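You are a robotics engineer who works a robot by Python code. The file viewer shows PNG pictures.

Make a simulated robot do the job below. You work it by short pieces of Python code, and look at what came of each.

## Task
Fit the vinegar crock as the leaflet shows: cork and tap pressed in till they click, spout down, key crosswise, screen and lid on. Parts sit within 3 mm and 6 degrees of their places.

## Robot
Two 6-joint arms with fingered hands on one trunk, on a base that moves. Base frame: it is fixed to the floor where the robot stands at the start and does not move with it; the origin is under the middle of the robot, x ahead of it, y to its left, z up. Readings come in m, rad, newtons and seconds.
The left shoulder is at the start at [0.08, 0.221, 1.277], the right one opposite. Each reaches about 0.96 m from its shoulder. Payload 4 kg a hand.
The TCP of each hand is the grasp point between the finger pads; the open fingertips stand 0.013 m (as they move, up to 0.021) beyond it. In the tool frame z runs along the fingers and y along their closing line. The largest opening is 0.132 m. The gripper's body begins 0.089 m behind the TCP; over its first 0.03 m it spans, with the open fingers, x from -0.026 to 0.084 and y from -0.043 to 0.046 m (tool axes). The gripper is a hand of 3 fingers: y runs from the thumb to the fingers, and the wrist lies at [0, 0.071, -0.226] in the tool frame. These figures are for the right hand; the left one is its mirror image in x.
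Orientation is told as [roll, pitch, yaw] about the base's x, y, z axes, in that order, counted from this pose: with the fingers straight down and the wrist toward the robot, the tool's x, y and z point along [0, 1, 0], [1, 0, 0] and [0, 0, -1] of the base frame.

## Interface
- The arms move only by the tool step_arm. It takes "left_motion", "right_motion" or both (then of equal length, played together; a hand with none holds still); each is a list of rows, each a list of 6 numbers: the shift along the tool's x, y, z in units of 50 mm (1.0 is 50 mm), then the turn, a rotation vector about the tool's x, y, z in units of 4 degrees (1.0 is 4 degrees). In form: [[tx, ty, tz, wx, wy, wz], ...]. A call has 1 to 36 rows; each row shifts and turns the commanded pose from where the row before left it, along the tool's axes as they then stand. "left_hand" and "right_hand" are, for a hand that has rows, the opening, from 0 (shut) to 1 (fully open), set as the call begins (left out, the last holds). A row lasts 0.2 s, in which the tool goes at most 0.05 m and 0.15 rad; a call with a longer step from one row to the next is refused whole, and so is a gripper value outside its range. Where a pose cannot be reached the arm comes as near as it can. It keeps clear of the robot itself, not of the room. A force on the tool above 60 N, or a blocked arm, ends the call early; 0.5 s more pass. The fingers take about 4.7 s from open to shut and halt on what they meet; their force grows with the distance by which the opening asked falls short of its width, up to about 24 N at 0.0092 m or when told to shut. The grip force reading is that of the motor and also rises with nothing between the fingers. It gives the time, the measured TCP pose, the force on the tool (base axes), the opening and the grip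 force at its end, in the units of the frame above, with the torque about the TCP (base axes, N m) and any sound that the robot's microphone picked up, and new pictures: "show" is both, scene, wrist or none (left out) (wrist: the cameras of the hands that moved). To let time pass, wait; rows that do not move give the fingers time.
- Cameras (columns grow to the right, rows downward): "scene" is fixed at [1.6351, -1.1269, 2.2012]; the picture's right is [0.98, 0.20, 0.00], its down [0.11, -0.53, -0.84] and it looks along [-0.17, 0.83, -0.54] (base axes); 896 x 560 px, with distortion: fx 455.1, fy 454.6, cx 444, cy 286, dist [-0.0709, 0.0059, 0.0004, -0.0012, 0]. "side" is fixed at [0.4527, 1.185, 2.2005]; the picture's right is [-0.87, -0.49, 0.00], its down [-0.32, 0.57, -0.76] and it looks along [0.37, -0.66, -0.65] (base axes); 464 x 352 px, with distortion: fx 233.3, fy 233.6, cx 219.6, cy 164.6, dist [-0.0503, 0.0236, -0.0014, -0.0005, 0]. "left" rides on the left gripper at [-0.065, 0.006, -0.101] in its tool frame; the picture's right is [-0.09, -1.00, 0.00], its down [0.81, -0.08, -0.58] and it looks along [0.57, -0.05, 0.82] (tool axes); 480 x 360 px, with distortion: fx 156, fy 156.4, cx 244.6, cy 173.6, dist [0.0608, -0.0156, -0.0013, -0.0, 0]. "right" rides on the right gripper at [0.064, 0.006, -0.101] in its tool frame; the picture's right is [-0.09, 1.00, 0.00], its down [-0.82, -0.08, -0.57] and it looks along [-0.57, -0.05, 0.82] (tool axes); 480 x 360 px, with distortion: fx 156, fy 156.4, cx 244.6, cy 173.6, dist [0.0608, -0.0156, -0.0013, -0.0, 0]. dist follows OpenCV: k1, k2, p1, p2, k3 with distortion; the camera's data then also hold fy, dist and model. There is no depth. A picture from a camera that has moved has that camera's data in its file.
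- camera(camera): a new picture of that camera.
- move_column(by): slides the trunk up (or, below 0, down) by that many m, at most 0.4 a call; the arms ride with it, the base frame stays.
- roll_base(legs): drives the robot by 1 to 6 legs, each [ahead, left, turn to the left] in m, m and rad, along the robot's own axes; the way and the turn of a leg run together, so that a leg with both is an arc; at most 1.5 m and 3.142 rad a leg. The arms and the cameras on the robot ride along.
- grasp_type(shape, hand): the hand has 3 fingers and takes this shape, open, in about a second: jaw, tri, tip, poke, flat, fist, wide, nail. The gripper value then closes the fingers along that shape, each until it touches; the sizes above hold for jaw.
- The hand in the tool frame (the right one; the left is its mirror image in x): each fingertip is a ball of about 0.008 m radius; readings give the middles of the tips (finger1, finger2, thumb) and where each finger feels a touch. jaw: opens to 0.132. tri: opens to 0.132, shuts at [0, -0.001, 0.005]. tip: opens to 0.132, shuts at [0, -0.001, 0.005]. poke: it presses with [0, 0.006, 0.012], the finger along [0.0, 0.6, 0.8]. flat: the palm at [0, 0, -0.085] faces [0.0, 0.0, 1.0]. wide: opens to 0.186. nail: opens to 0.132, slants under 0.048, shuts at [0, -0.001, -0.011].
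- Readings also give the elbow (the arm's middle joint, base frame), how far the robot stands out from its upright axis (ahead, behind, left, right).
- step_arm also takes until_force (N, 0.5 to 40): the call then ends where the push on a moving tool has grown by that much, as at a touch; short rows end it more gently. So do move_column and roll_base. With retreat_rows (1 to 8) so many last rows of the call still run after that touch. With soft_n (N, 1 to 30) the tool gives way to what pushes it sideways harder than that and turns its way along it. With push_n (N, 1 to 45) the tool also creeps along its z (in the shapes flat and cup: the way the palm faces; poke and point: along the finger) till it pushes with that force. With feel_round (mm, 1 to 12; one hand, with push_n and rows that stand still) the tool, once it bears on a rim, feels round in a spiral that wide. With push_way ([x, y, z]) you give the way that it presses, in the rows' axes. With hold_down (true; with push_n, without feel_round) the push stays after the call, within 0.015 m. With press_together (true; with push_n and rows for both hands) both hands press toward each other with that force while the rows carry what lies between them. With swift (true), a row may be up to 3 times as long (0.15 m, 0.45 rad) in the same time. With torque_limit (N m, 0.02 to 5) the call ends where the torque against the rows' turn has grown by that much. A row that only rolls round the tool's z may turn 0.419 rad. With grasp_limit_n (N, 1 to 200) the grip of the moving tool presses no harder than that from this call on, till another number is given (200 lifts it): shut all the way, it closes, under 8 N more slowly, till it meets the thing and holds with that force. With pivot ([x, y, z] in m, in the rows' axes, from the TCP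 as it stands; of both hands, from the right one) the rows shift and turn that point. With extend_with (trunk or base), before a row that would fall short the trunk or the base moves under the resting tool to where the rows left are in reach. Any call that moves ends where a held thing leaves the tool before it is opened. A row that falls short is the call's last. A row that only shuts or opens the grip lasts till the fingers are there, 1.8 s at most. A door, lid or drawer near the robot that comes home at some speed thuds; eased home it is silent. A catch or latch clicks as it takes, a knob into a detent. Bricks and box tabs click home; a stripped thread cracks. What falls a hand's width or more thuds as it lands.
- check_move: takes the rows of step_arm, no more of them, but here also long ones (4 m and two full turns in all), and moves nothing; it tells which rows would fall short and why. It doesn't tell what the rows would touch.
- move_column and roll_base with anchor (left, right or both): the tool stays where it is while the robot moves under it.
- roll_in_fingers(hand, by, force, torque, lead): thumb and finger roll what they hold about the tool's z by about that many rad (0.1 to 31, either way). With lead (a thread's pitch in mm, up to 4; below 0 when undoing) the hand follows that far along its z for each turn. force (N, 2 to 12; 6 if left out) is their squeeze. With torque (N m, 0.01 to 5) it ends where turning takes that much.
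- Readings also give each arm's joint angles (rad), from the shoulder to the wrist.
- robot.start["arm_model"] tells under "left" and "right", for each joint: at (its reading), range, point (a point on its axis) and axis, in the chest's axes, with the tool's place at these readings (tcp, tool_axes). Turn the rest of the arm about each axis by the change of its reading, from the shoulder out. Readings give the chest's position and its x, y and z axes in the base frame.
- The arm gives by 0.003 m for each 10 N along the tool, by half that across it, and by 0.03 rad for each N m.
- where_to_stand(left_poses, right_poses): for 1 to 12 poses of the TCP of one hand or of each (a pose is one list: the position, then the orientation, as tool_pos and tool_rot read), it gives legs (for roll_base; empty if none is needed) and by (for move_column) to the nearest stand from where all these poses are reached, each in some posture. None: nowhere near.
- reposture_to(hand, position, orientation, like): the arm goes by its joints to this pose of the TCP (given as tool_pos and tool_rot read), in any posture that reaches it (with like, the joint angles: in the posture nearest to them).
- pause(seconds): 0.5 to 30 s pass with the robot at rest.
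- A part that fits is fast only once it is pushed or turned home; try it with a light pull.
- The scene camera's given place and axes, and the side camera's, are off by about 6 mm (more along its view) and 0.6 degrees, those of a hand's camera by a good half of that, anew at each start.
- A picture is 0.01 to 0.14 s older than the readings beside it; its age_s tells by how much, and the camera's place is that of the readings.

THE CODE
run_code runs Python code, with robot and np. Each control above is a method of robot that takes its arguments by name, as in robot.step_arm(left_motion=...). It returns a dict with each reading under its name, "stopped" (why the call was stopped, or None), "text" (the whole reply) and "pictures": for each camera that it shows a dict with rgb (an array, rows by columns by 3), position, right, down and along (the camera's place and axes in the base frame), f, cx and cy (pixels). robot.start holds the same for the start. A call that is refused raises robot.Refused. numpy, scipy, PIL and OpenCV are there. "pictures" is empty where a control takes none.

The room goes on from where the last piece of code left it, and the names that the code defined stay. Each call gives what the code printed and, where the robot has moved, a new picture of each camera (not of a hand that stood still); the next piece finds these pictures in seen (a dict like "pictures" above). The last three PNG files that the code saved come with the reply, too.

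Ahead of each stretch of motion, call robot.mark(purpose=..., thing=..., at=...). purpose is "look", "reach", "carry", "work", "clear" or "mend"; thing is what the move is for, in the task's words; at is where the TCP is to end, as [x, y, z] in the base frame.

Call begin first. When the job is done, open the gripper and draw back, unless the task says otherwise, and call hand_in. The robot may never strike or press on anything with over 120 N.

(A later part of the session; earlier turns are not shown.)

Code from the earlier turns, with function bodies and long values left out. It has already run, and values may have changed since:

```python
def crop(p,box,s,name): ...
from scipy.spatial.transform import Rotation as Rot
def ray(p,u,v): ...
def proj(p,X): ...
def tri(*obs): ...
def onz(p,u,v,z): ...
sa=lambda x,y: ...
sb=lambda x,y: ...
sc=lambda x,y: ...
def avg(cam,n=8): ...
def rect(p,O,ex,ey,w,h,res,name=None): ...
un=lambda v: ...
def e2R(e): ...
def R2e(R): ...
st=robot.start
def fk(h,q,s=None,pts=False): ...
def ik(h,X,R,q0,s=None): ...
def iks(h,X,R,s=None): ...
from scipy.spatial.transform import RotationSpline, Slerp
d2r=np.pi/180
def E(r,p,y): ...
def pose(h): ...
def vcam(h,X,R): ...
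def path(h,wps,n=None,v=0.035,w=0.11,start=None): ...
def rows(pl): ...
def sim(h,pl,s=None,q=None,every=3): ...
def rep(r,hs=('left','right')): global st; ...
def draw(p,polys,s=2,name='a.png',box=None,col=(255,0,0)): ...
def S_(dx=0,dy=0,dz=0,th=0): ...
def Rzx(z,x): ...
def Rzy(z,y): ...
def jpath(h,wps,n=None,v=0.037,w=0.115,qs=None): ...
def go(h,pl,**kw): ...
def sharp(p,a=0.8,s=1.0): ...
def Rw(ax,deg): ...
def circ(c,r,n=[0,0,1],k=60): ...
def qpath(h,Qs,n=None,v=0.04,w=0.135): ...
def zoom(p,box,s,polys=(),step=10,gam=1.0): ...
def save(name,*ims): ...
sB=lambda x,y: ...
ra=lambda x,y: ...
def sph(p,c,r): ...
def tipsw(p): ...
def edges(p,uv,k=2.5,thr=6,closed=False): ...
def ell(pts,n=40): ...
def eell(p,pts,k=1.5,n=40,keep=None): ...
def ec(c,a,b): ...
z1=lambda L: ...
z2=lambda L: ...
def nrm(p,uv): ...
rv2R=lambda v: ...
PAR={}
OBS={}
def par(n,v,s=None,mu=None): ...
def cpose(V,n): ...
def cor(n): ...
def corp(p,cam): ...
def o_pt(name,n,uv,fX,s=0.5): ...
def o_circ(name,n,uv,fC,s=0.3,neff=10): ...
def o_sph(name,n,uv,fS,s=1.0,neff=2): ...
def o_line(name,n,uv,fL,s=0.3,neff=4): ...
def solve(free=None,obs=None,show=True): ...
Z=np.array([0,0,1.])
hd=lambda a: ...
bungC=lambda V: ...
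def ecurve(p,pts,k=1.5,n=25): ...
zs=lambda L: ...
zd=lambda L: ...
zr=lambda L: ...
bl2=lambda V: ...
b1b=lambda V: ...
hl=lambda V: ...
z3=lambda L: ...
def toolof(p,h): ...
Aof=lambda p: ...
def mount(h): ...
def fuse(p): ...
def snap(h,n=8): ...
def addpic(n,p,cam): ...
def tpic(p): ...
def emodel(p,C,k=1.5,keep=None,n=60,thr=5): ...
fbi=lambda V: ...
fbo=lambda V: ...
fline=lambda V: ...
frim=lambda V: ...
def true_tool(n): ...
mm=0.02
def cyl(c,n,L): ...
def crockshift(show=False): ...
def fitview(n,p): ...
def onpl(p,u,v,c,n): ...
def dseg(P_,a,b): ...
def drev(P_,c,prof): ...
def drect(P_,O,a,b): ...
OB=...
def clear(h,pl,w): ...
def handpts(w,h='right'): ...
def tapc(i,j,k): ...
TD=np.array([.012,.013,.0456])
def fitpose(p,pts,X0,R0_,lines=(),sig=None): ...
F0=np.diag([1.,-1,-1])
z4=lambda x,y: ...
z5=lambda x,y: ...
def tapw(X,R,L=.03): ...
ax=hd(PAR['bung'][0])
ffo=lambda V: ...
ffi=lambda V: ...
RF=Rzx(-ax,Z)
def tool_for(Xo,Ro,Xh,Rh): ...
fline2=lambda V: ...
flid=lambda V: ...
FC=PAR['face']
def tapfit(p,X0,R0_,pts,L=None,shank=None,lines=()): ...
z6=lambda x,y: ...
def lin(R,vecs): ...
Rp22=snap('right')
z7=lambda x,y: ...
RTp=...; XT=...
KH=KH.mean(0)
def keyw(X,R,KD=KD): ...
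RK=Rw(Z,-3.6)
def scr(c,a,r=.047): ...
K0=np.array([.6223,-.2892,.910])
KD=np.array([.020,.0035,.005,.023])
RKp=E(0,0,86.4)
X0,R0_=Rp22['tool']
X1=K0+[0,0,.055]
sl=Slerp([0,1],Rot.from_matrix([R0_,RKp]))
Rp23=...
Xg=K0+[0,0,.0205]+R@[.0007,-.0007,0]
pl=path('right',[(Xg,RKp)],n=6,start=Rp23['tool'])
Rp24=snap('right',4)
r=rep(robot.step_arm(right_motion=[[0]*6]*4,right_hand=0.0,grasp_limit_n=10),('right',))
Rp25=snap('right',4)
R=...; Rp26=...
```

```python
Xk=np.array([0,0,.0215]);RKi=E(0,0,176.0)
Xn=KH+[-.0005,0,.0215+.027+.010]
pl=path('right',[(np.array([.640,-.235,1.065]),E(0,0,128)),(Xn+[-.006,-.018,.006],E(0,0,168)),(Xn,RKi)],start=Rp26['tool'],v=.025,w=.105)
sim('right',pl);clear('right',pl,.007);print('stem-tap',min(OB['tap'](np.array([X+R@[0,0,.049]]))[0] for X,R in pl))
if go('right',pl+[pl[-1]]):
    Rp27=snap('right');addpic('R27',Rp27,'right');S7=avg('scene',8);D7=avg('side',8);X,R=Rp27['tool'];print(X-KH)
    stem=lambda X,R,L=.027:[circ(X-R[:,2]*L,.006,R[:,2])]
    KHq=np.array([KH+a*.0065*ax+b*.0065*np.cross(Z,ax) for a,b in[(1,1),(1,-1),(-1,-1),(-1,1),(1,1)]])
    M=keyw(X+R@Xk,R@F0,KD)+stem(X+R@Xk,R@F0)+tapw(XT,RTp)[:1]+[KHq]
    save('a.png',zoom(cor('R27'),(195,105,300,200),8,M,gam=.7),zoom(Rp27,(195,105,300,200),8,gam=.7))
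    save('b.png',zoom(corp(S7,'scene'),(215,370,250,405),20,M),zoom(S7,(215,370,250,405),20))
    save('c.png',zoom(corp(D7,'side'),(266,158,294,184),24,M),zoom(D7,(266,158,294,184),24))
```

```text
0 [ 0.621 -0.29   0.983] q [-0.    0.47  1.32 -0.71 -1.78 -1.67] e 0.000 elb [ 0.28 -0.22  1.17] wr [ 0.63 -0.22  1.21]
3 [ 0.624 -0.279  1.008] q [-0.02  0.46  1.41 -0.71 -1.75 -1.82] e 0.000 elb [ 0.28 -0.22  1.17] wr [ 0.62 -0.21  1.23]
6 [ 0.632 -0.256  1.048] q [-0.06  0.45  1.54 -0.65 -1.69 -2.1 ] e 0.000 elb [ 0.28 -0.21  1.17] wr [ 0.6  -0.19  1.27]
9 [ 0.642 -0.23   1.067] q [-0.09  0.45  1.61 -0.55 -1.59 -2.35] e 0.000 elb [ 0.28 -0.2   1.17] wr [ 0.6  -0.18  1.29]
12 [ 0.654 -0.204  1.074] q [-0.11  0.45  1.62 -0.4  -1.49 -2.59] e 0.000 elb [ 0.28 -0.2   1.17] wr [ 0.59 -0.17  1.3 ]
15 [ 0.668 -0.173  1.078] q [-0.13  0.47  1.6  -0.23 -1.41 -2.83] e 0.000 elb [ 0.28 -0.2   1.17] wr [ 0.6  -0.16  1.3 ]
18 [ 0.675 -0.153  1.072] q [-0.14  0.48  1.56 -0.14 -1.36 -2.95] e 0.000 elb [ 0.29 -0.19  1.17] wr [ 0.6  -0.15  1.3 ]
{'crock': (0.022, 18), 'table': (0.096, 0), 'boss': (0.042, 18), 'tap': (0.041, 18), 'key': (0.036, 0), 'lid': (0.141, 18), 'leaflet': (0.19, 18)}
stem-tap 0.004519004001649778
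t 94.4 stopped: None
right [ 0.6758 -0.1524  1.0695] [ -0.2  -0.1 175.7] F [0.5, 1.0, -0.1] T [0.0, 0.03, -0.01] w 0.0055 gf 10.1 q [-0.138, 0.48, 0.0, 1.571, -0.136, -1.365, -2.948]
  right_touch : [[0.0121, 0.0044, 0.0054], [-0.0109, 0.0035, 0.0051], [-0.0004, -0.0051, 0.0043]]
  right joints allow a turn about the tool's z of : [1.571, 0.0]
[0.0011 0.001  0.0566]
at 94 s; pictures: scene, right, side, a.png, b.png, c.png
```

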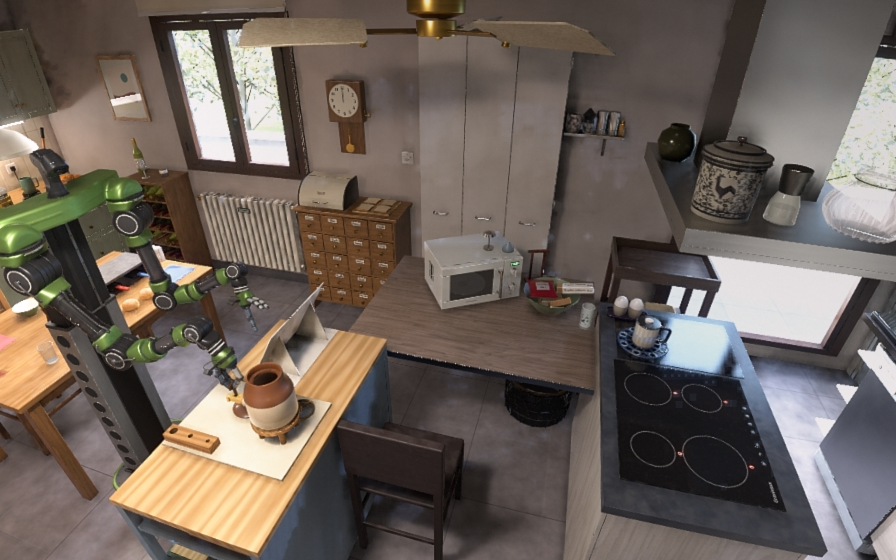

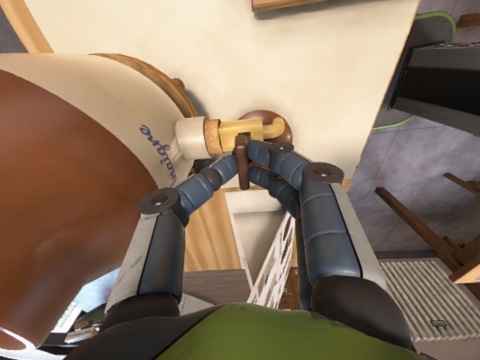

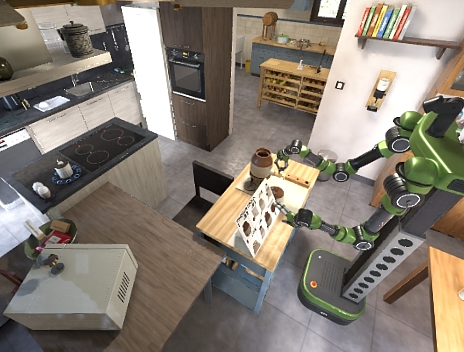

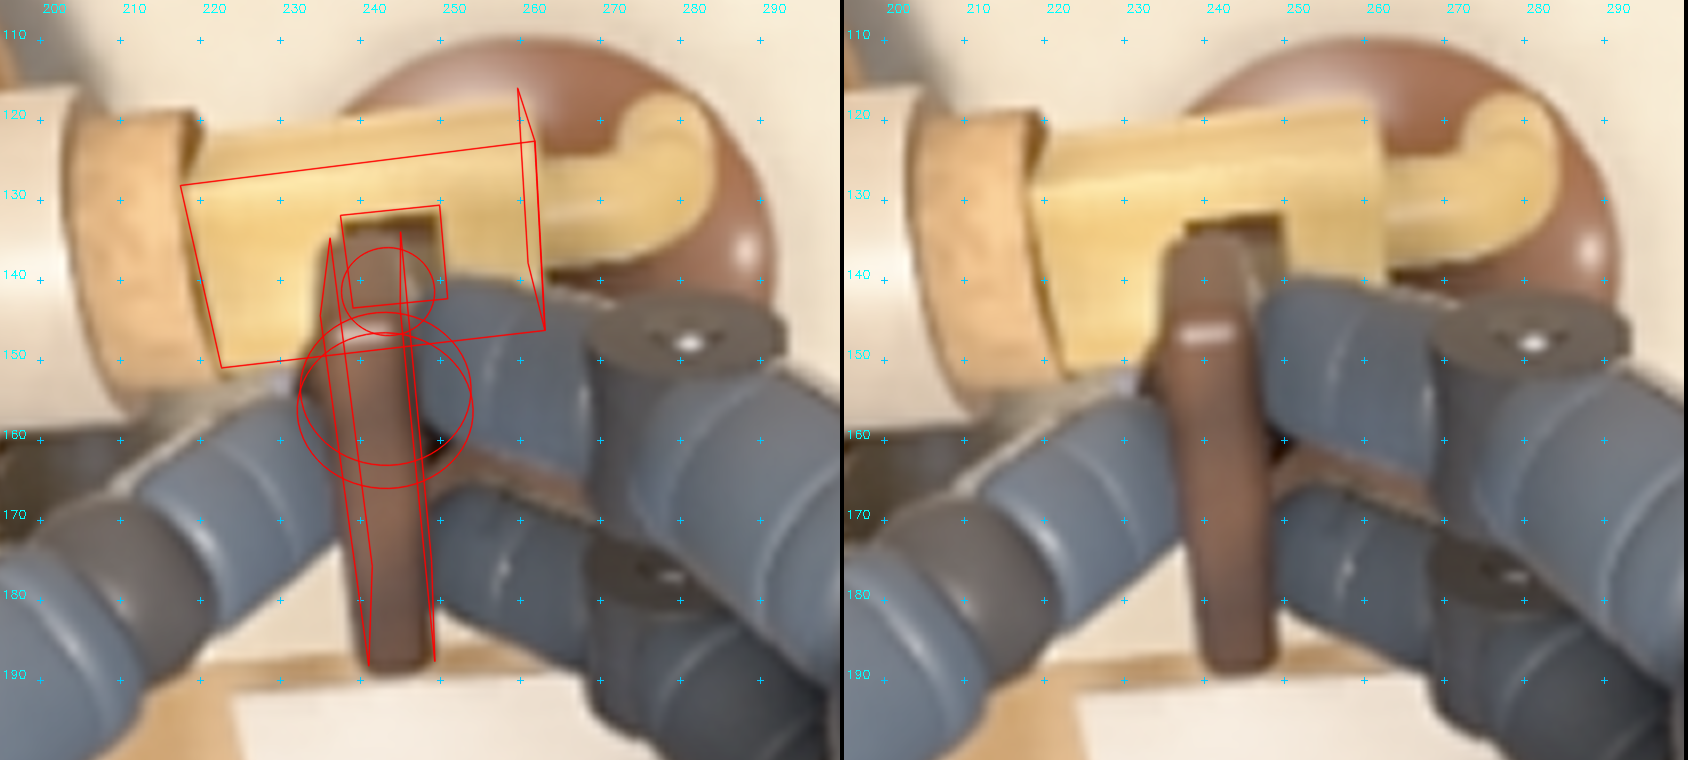

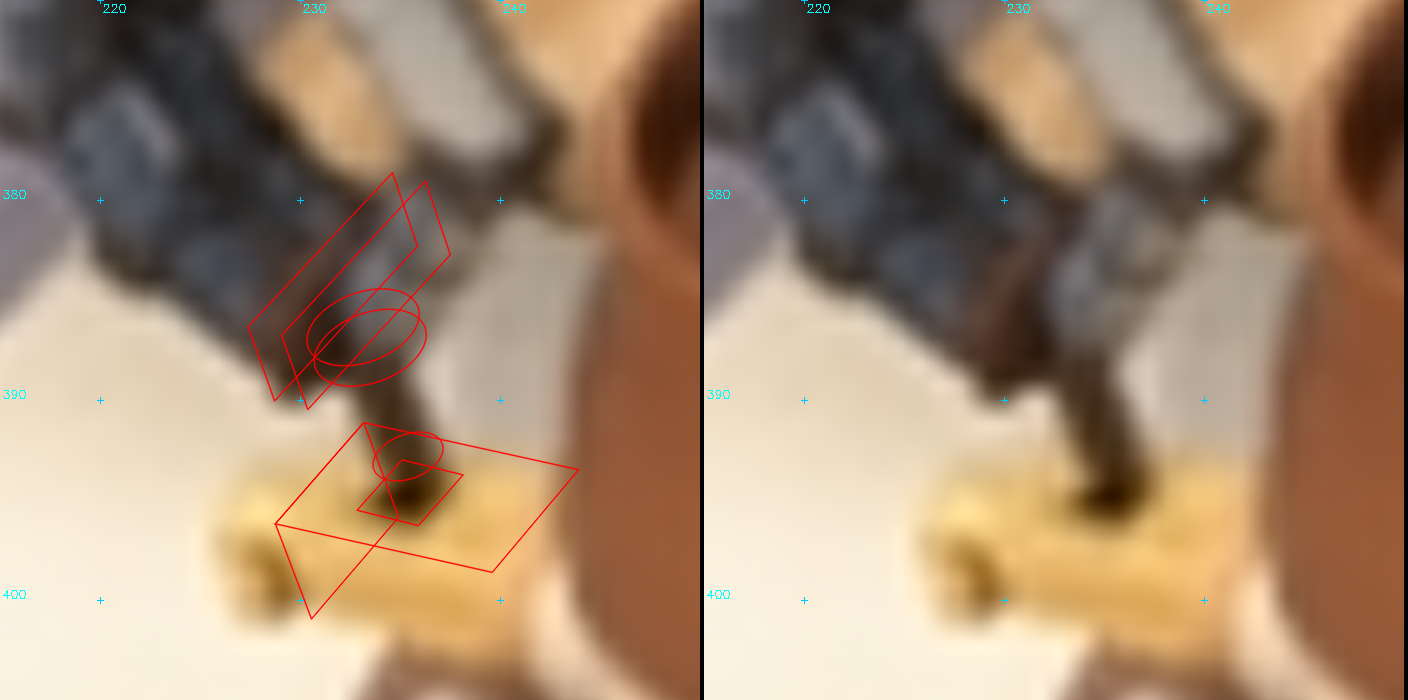

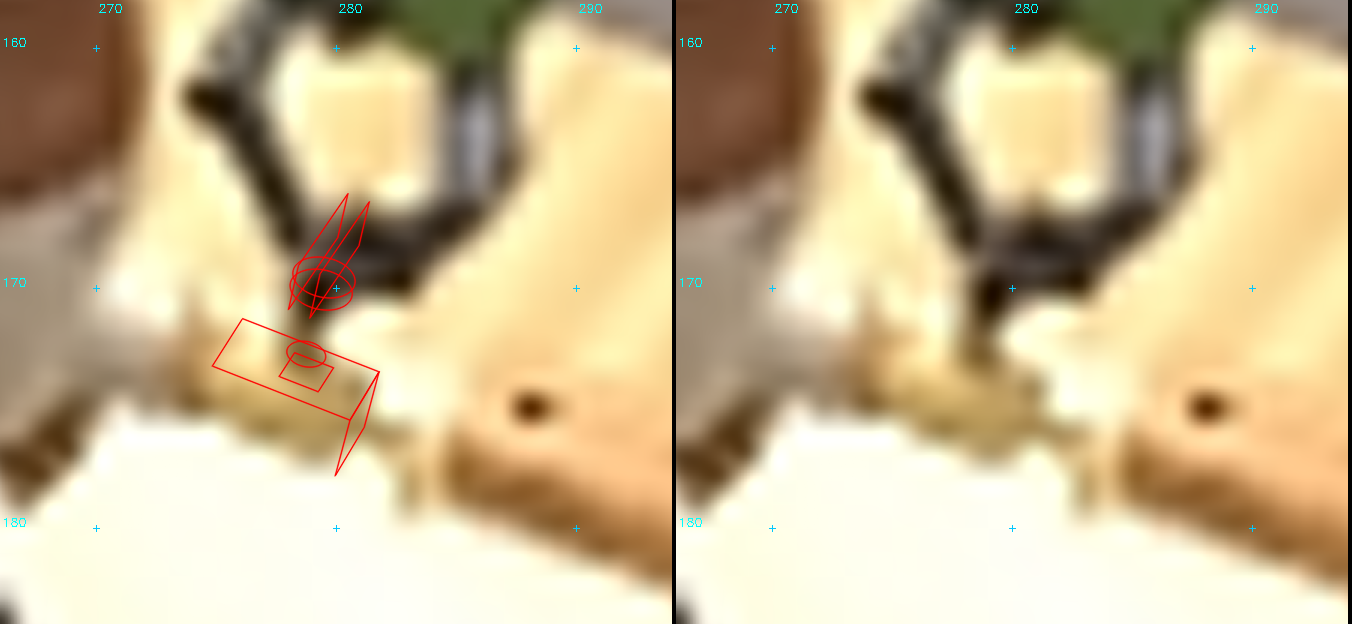

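```python
rr=[[0.1*mm,1.1*mm,1.5*mm,0,0,-.15],[0.1*mm,0.8*mm,2*mm,0,0,-.1],[0,0,2*mm,0,0,0]]+[[0,0,1.5*mm,0,0,0]]*4+[[0,0,3*mm,0,0,0]]*6+[[0,0,1.5*mm,0,0,0]]*7
r=rep(robot.step_arm(right_motion=rr,until_force=3),('right',))
Rp28=snap('right');X,R=Rp28['tool'];print(X-KH)
M=keyw(X+R@Xk,R@F0,KD)+tapw(XT,RTp)[:1]
save('a.png',zoom(corp(Rp28,'right'),(195,110,300,200),8,M,gam=.7),zoom(Rp28,(195,110,300,200),8,gam=.7))
```

```text
t 99.0 stopped: stopped in row 20 (right hand): the force on the tool changed by as much as was asked; the commanded pose now lies on the row's line, as far along as the tool got
right [ 0.6733 -0.1551  1.0327] [  0.2   0.1 176.8] F [0.1, 0.8, -0.2] T [0.02, 0.05, 0.0] w 0.0056 gf 9.8 q [-0.134, 0.443, 0.0, 1.52, -0.131, -1.276, -2.96]
  right_touch : [[0.012, 0.004, 0.0051], [-0.0119, 0.0047, 0.0052], [-0.0002, -0.0048, 0.0038]]
  right joints allow a turn about the tool's z of : [1.745, 0.0]
  heard : pop
  stopped in row 20 (right hand) : the force on the tool changed by as much as was asked; the commanded pose now lies on the row's line, as far along as the tool got
[-0.0014 -0.0019  0.0208]
at 99 s; pictures: scene, right, side, a.png
```

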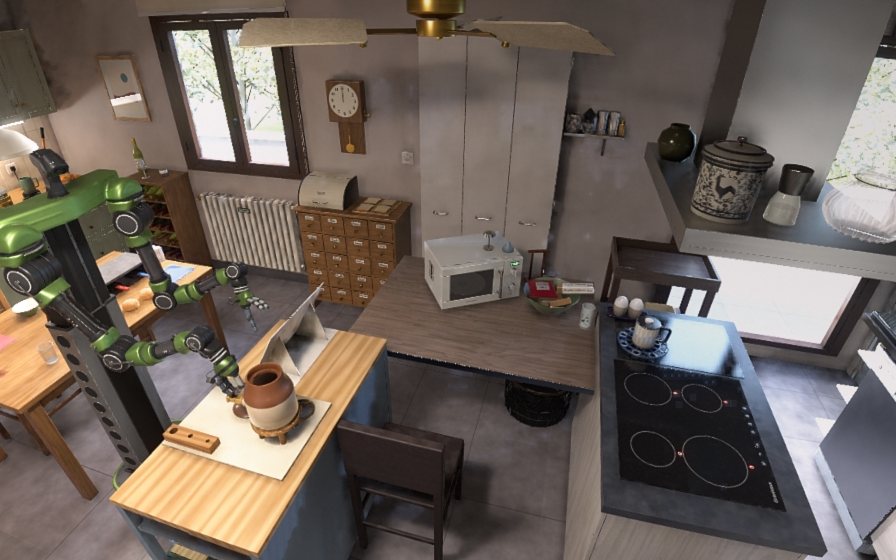

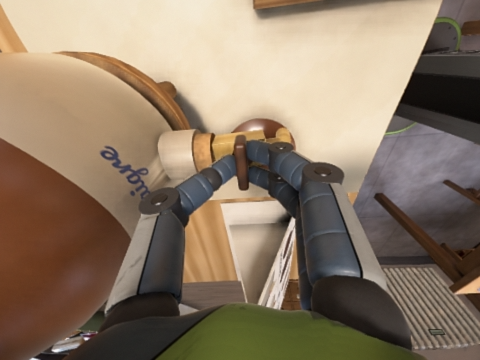

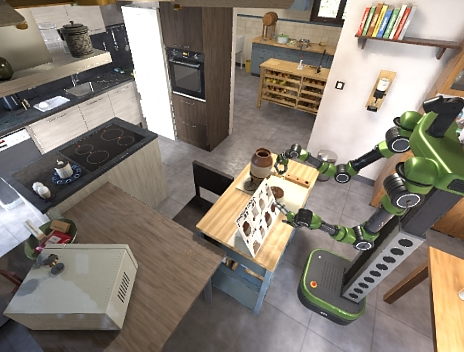

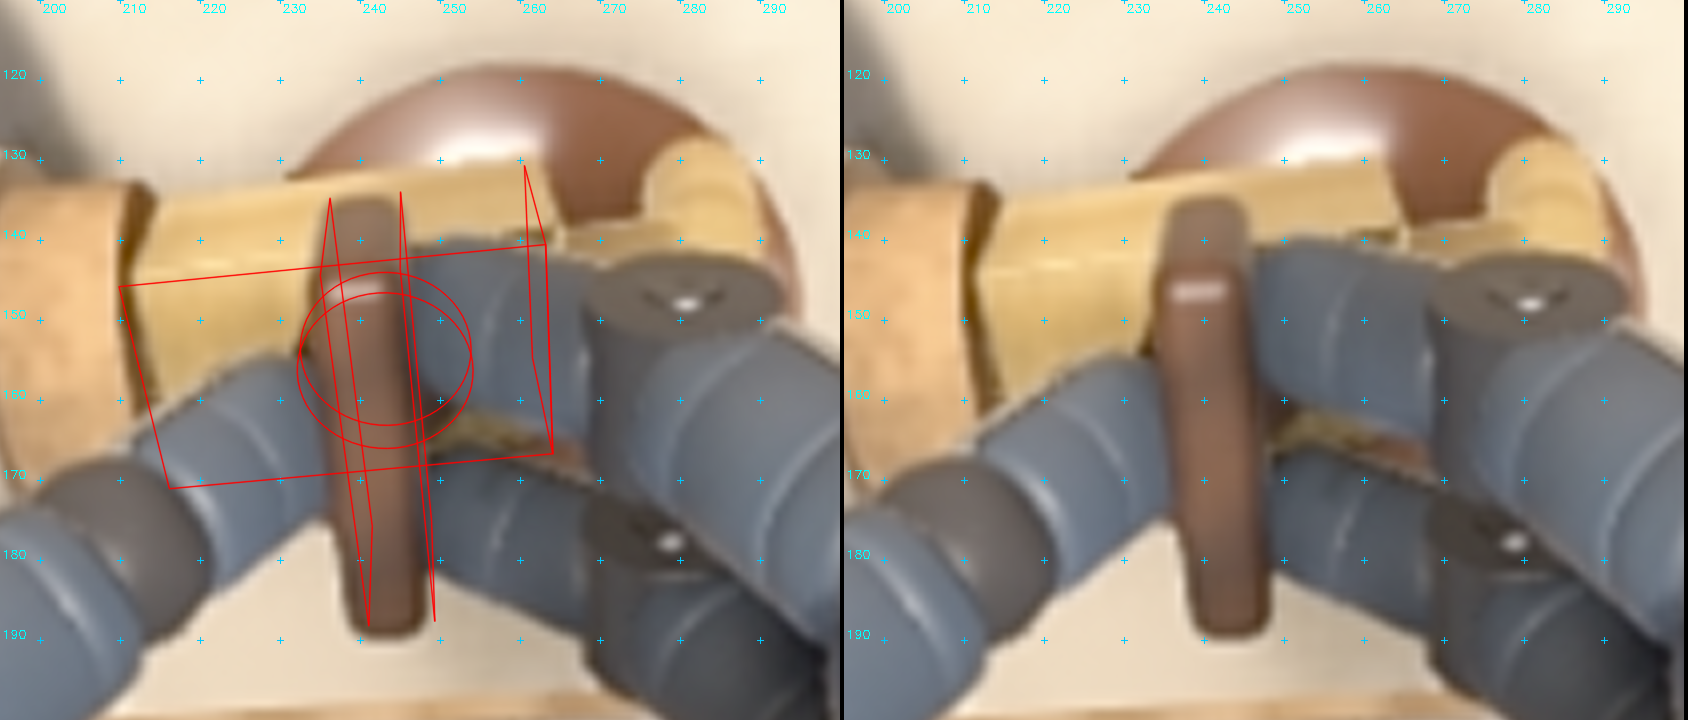

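```python
print(r['text'][-400:])
Rp28=snap('right',12);addpic('R28',Rp28,'right');s=crockshift()
fbo2=lambda V:(bungC(V)+np.r_[V['dcr'],0],hd(V['bung'][0]),V['bung_r'][1])
for n in('R27','R28'):
    q=cor(n)
    o_circ('line',n,emodel(q,fline2(PAR),3,n=200,keep=lambda u,v:5<u<150 and 60<v<175 and v<70+u*.8),fline2)
    o_circ('lid',n,emodel(q,flid(PAR),2,n=100,keep=lambda u,v:240<u<270 and v<(116 if n=='R27' else 127)),flid,neff=3,s=.5)
    o_circ('bo',n,emodel(q,fbo2(PAR),2.5,n=100,keep=lambda u,v:u<(205.5 if n=='R27' else 196.5)),fbo2,neff=3)
    solve(['j_'+n],['@'+n])
M=[circ(FC,.0188,ax),circ(FC+.014*ax,.0188,ax),circ(fbo2(PAR)[0],.0231,ax)]+tapw(XT,RTp)[:1]+[XT+(np.array([(1,-1,0),(-1,-1,0),(-1,-1,1)])*TD)@RTp.T]
save('a.png',zoom(cor('R27'),(185,108,295,168),13,M))
save('b.png',zoom(cor('R28'),(185,118,295,182),13,M))
save('c.png',zoom(Rp27,(190,110,230,165),16),zoom(Rp28,(180,125,225,182),16))
```

```text
p): [-0.74, 0.1]
robot x, y, heading: [-0.0003, 0.0029, 0.0]
stands out: [0.732, 0.29, 0.392, 0.301]
chest position: [0.0037, 0.0002, 1.4878]
chest axes: [[1.0, -0.0002, -0.0025], [0.0001, 1.0, -0.0003], [0.0025, 0.0003, 1.0]]
heard: pop
stopped in row 20 (right hand): the force on the tool changed by as much as was asked; the commanded pose now lies on the row's line, as far along as the tool got
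crock top / stand shift mm [(0.998, array([0.63, 0.27])), (0.998, array([-0.1 ,  0.04]))]
cost 7.6 {'lid@R27': 2.5, 'bo@R27': 2.7}
cost 173.0 {'line@R28': 104.6, 'lid@R28': 2.5, 'bo@R28': 2.7}
at 99 s; pictures: a.png, b.png, c.png
```

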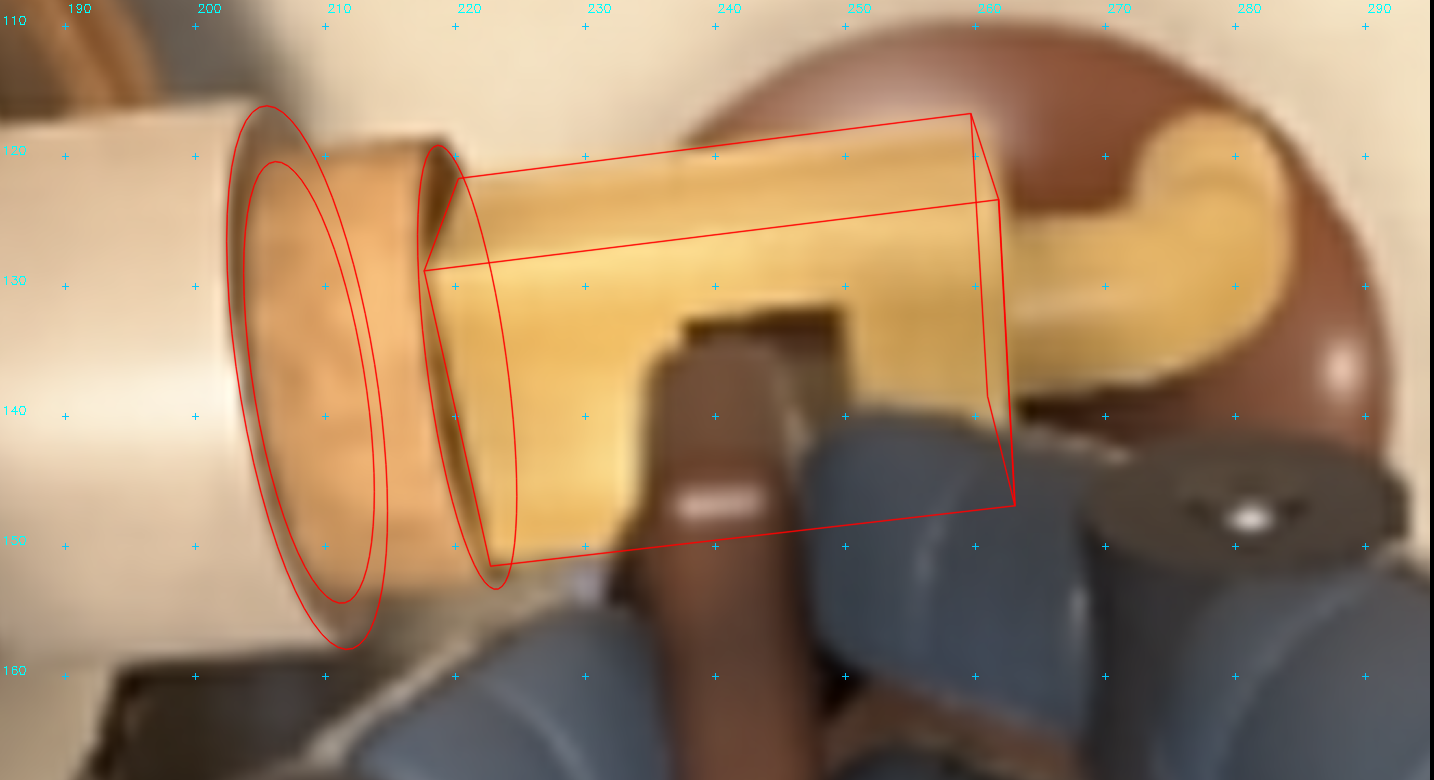

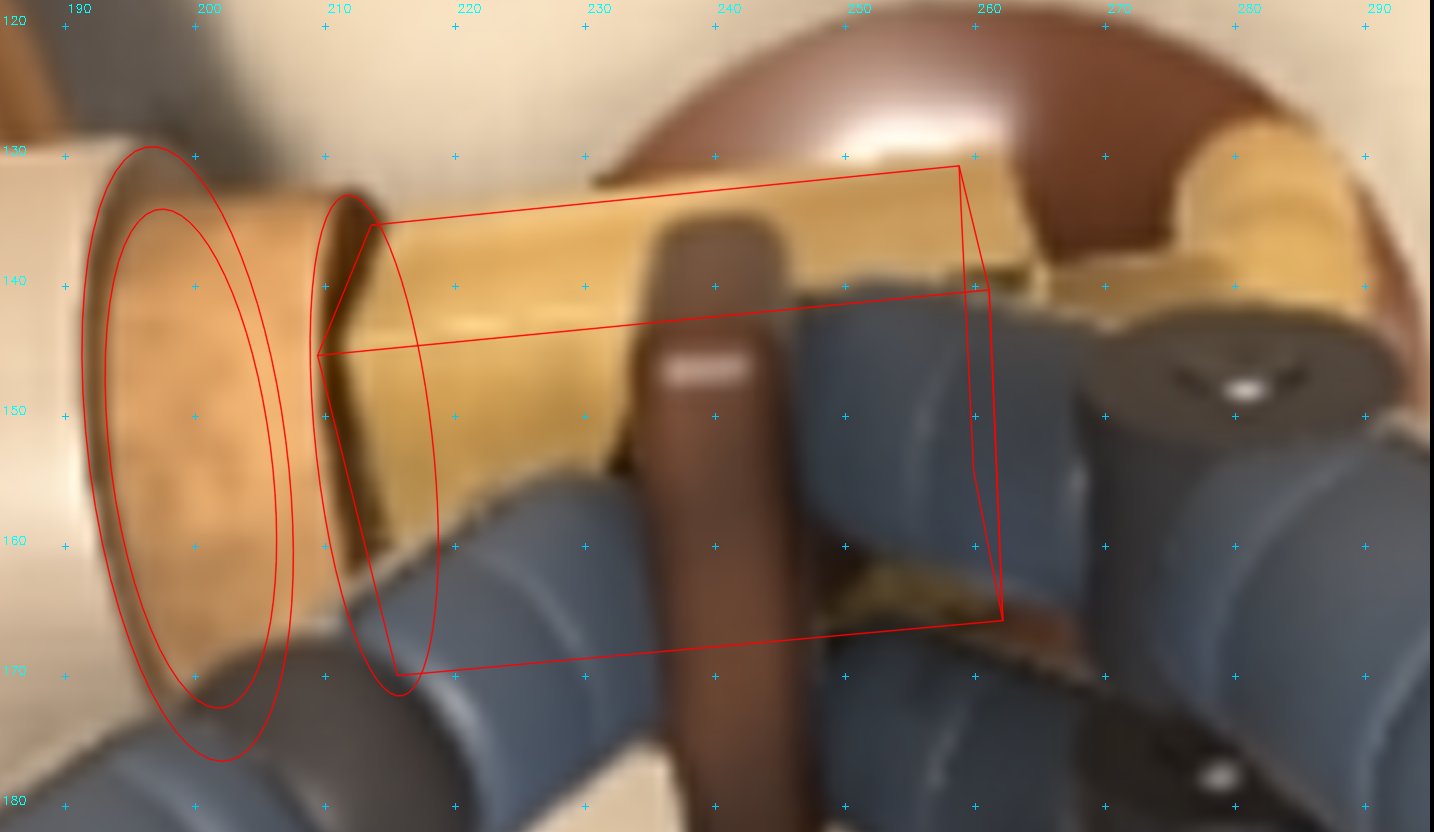

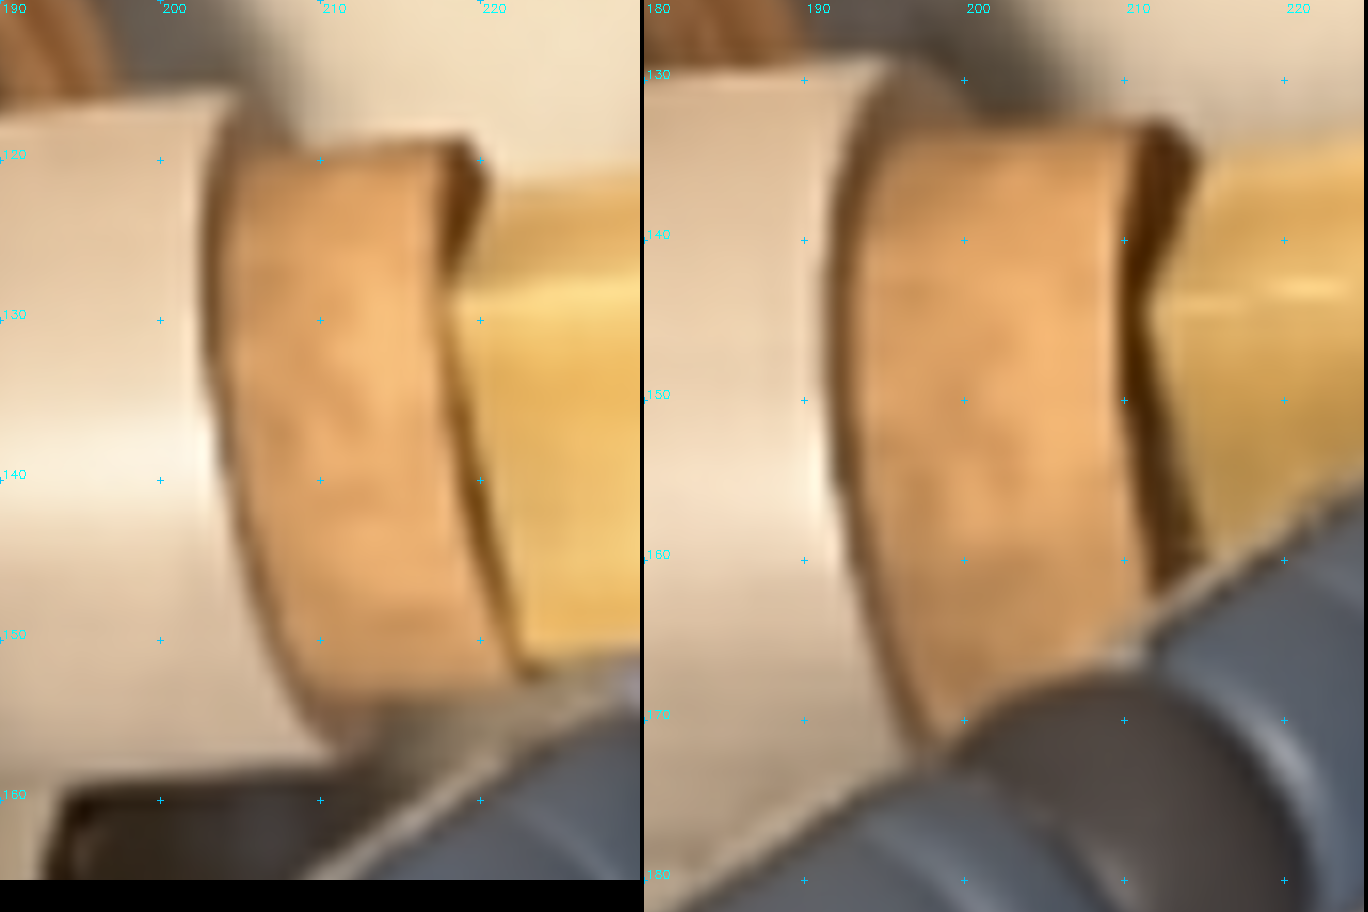

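```python
del OBS['line@R28']
zL=hd(-47*d2r);RLg=Rzy(zL,Z);XLg=FC-.028*ax-.004*zL
XLp=XLg-.04*zL
OB['key']=lambda Q:dseg(Q,KH+[0,0,.072],KH+[0,0,.12])-.007
X0,R0_=pose('left');sl=Slerp([0,1],Rot.from_matrix([R0_,RLg]))
plL=path('left',[(np.array([.548,.06,1.035]),sl(.55).as_matrix()),(XLp-.04*zL+[0,0,.003],RLg),(XLp,RLg)],n=22);sim('left',plL);clear('left',plL[:12],.13);clear('left',plL[12:],.07);clear('left',[(XLg,RLg)],.045)
rL=rows(plL);rR=[[0,0,-a*mm,0,0,0] for a in(2,4,6,8,10,12,14,14,12,8,4)];rR+=[[0]*6]*(len(rL)-len(rR))
print(robot.check_move(left_motion=rL+[[0,0,.8,0,0,0]],right_motion=rR+[[0]*6])['text'])
```

```text
0 [0.554 0.231 1.061] q [ 0.33 -0.02  2.03  0.45 -1.82 -0.57] e 0.000 elb [0.11 0.23 1.11] wr [0.42 0.34 1.22]
3 [0.551 0.2   1.057] q [ 0.27 -0.07  2.04  0.46 -1.73 -0.57] e 0.000 elb [0.09 0.22 1.11] wr [0.41 0.31 1.21]
6 [0.549 0.139 1.048] q [ 0.13 -0.14  2.03  0.47 -1.54 -0.58] e 0.000 elb [0.07 0.22 1.11] wr [0.4  0.26 1.18]
9 [0.548 0.081 1.039] q [-0.01 -0.17  1.99  0.47 -1.35 -0.57] e 0.000 elb [0.05 0.22 1.11] wr [0.39 0.22 1.16]
12 [0.553 0.024 1.028] q [-0.15 -0.16  1.89  0.46 -1.15 -0.58] e 0.000 elb [0.06 0.22 1.11] wr [0.4  0.17 1.13]
15 [ 0.578 -0.031  1.015] q [-0.26 -0.07  1.71  0.49 -0.96 -0.64] e 0.000 elb [0.09 0.22 1.11] wr [0.42 0.13 1.1 ]
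18 [ 0.611 -0.082  1.005] q [-0.35  0.06  1.51  0.5  -0.82 -0.67] e 0.000 elb [0.14 0.2  1.12] wr [0.46 0.08 1.08]
21 [ 0.642 -0.117  1.001] q [-0.4   0.17  1.35  0.47 -0.76 -0.64] e 0.000 elb [0.17 0.18 1.13] wr [0.49 0.05 1.07]
22 [ 0.644 -0.12   1.001] q [-0.4   0.18  1.34  0.47 -0.75 -0.64] e 0.000 elb [0.18 0.18 1.13] wr [0.49 0.05 1.07]
{'crock': (0.233, 11), 'table': (0.076, 11), 'boss': (0.232, 11), 'tap': (0.198, 11), 'key': (0.2, 11), 'lid': (0.123, 11), 'leaflet': (0.075, 11)}
{'crock': (0.082, 10), 'table': (0.055, 10), 'boss': (0.054, 10), 'tap': (0.019, 10), 'key': (0.043, 10), 'lid': (0.023, 10), 'leaflet': (0.077, 10)}
{'crock': (0.049, 0), 'table': (0.061, 0), 'boss': (0.016, 0), 'tap': (0.006, 0), 'key': (0.03, 0), 'lid': (0.019, 0), 'leaflet': (0.082, 0)}
every row is in reach
left fingertips at the last pose, as now bent (base frame): [[0.667, -0.161, 1.074], [0.685, -0.144, 1.074], [0.676, -0.152, 0.925]]
right fingertips at the last pose, as now bent (base frame): [[0.663, -0.165, 1.123], [0.664, -0.141, 1.123], [0.685, -0.154, 1.124]]
at 99 s; pictures: scene, side
```

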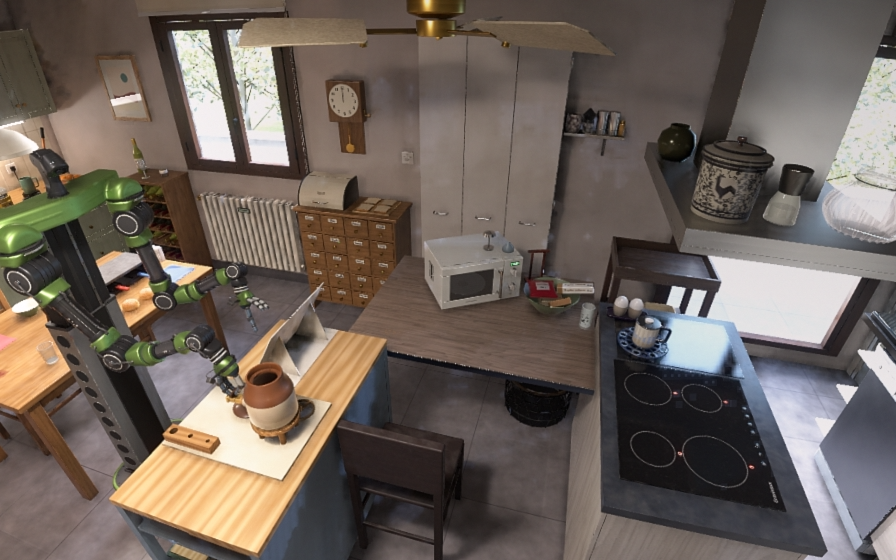

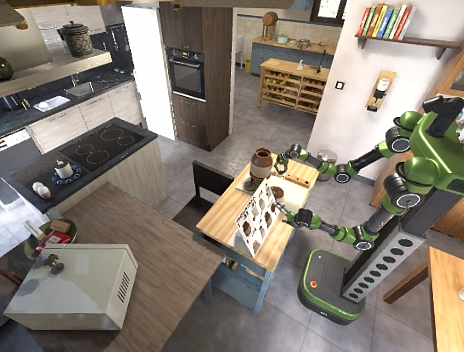

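```python
robot.mark(purpose='mend',thing='tap',at=XLg.tolist())
r=rep(robot.step_arm(left_motion=rL,right_motion=rR,left_hand=0.42))
Lp2=snap('left');Rp29=snap('right');addpic('L2',Lp2,'left');addpic('R29',Rp29,'right');print(st['left_fingertips'])
M=[circ(FC,.0188,ax),circ(fbo2(PAR)[0],.0231,ax),circ(fline2(PAR)[0],PAR['line'][1]),circ(PAR['lid'][:3],PAR['lid'][3])]+tapw(FC,RF)[:1]
save('a.png',zoom(cor('R29'),(195,80,295,150),12,M+[KHq]+[sph(cor('R29'),c,.008) for c in tipsw(Lp2)]))
save('b.png',zoom(cor('L2'),(170,70,330,200),7,M+[sph(cor('L2'),c,.008) for c in tipsw(Lp2)]))
```

```text
t 103.8 stopped: None
left [ 0.6442 -0.12    1.0005] [-179.2  -89.9  132.2] F [-0.9, 0.1, -0.1] T [0.01, 0.01, -0.01] w 0.0553 gf 0.0 q [-0.407, 0.176, 0.0, 1.349, 0.468, -0.749, -0.63]
right [ 0.6734 -0.1546  1.1292] [  0.2   0.1 176.8] F [0.4, -0.5, 0.8] T [-0.01, 0.0, 0.01] w 0.0056 gf 10.2 q [-0.136, 0.539, 0.0, 1.662, -0.127, -1.511, -2.99]
  right_touch : [[0.0118, 0.0042, 0.005], [-0.0113, 0.0038, 0.0053], [-0.0003, -0.0058, 0.0041]]
  left joints allow a turn about the tool's z of : [2.269, -3.142]
  right joints allow a turn about the tool's z of : [1.396, 0.0]
[[-0.012, 0.0361, 0.0047], [0.0122, 0.0359, 0.0046], [-0.0009, -0.0365, 0.0039]]
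at 104 s; pictures: scene, right, left, side, a.png, b.png
```

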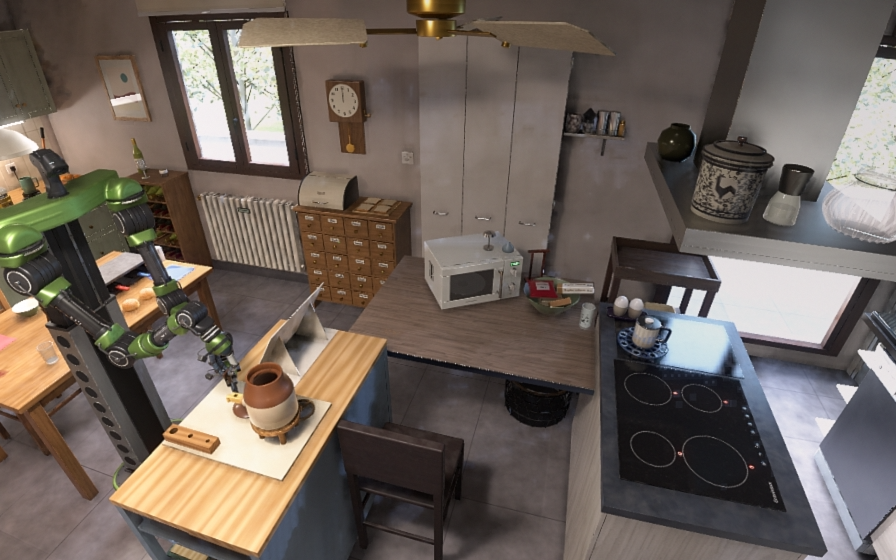

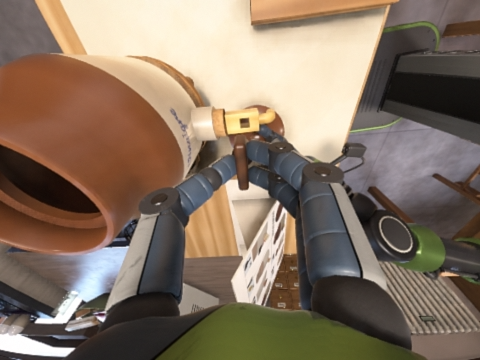

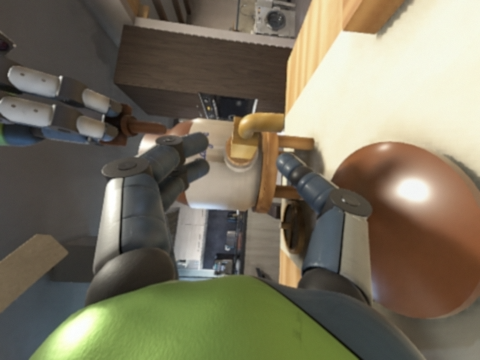

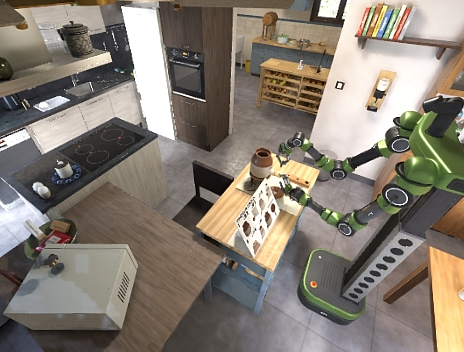

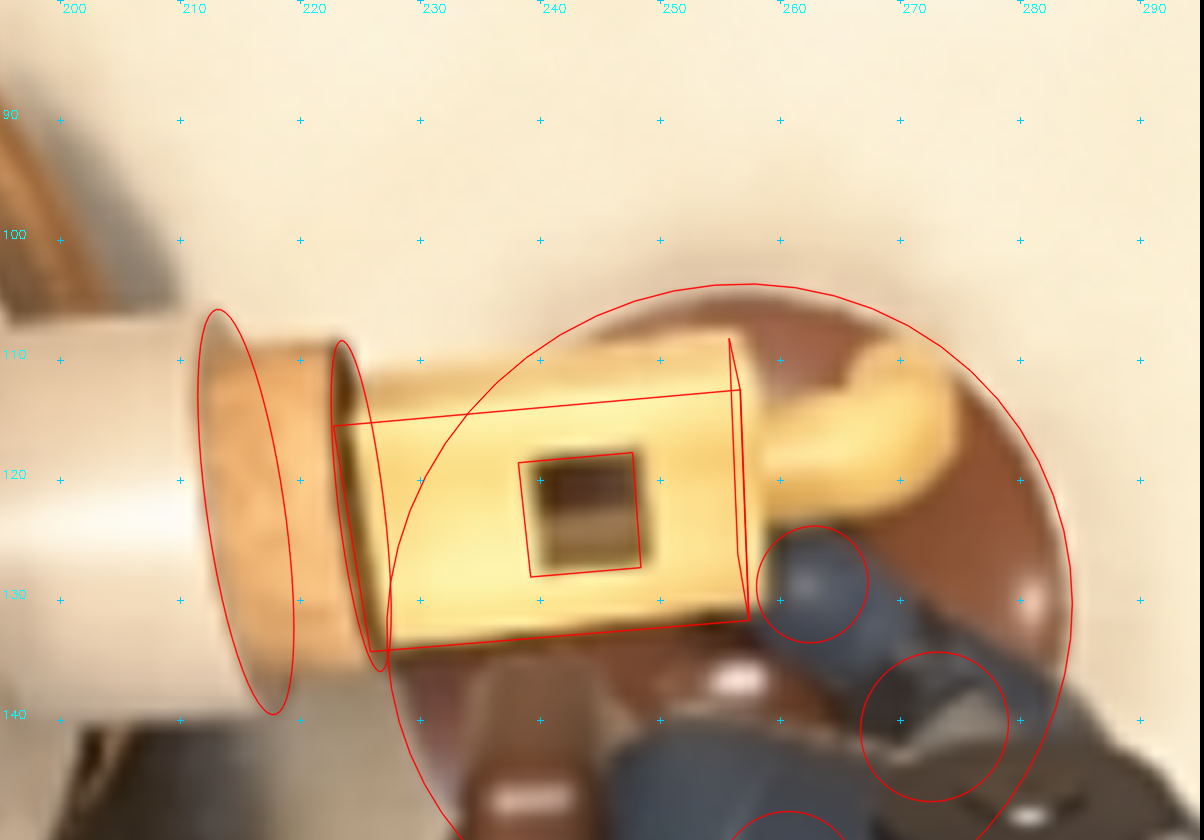

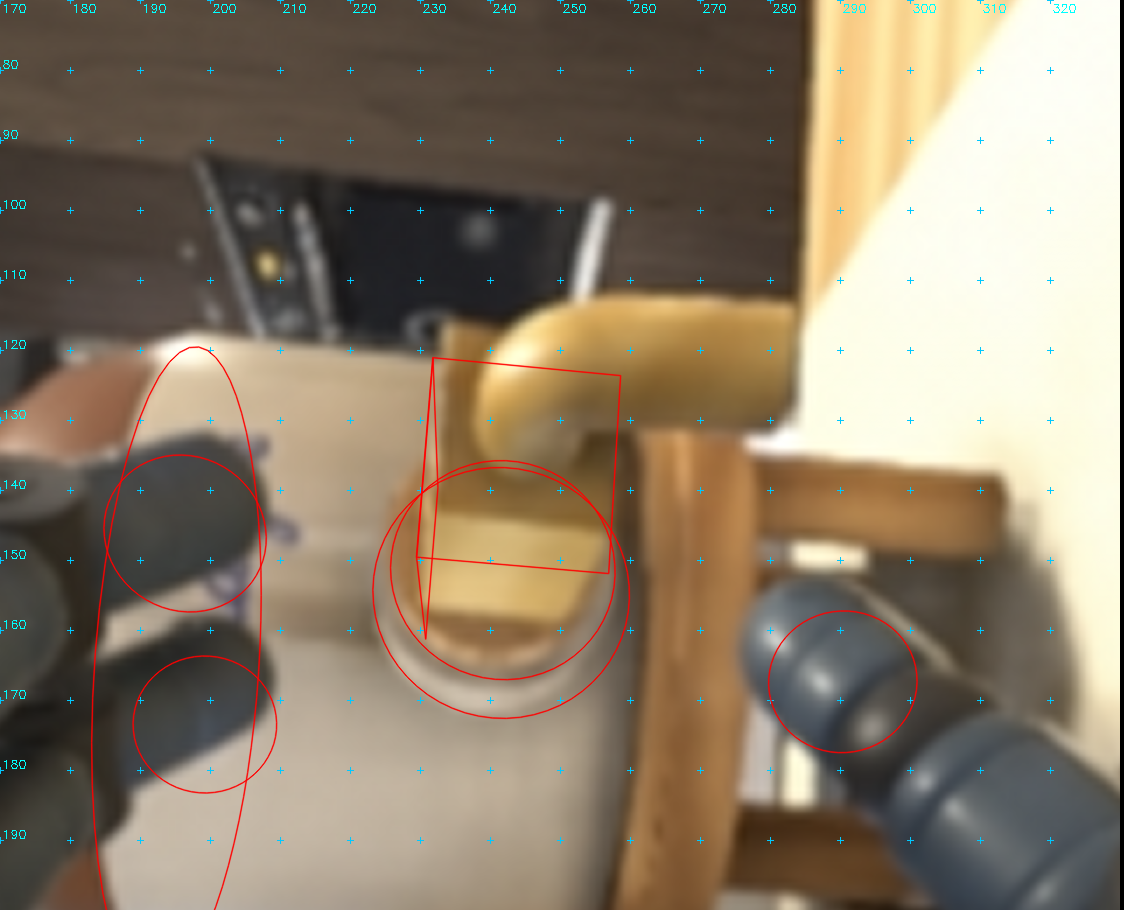

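```python
XLg=np.r_[KH[:2]+[-.0015,-.0006],1.0018]-.004*zL
pl=path('left',[(XLg,RLg)],n=6,start=Lp2['tool'])
go('left',pl+[pl[-1]],left_hand=0.29)
r=rep(robot.step_arm(left_motion=[[0]*6]*5,left_hand=0.0,grasp_limit_n=12),('left',));print(st['left_fingertips'])
Lp3=snap('left');Rp30=snap('right');addpic('L3',Lp3,'left');print(Lp3['tool'][0]-XLg)
q=corp(Rp30,'right')
save('a.png',zoom(q,(195,80,295,150),12,M+[KHq]+[sph(q,c,.008) for c in tipsw(Lp3)]))
save('b.png',zoom(cor('L3'),(180,100,320,220),7,M))
```

```text
t 106.1 stopped: None
left [ 0.6728 -0.1512  1.0031] [160.8 -90.  152.2] F [-1.1, 0.5, -0.7] T [0.02, -0.01, -0.03] w 0.0385 gf 0.0 q [-0.443, 0.291, 0.0, 1.203, 0.45, -0.705, -0.602]
  right_touch : [[0.0115, 0.0038, 0.0048], [-0.0104, 0.0043, 0.0057], [0.0003, -0.0052, 0.0037]]
  left joints allow a turn about the tool's z of : [2.269, -1.92]
t 108.2 stopped: None
left [ 0.6728 -0.1511  1.003 ] [-89.9 -90.1  42.8] F [0.3, 0.4, -0.6] T [0.0, 0.03, 0.02] w 0.0185 gf 11.9 q [-0.443, 0.29, 0.0, 1.204, 0.45, -0.705, -0.602]
  left_mean force : [-0.11, -0.14, 0.16]
  left_touch : [[-0.0125, 0.0103, 0.005], [0.0112, 0.0114, 0.0055], [0.0001, -0.0129, 0.0024]]
  right_mean force : [0.03, 0.02, -0.19]
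  right_touch : [[0.0121, 0.004, 0.0055], [-0.0102, 0.0045, 0.0049], [0.0002, -0.0052, 0.0046]]
  left joints allow a turn about the tool's z of : [2.269, -1.92]
[[-0.0126, 0.0172, 0.0047], [0.012, 0.0158, 0.0054], [0.0, -0.0167, 0.003]]
[ 0.0016 -0.0009  0.0007]
at 108 s; pictures: scene, left, side, a.png, b.png
```

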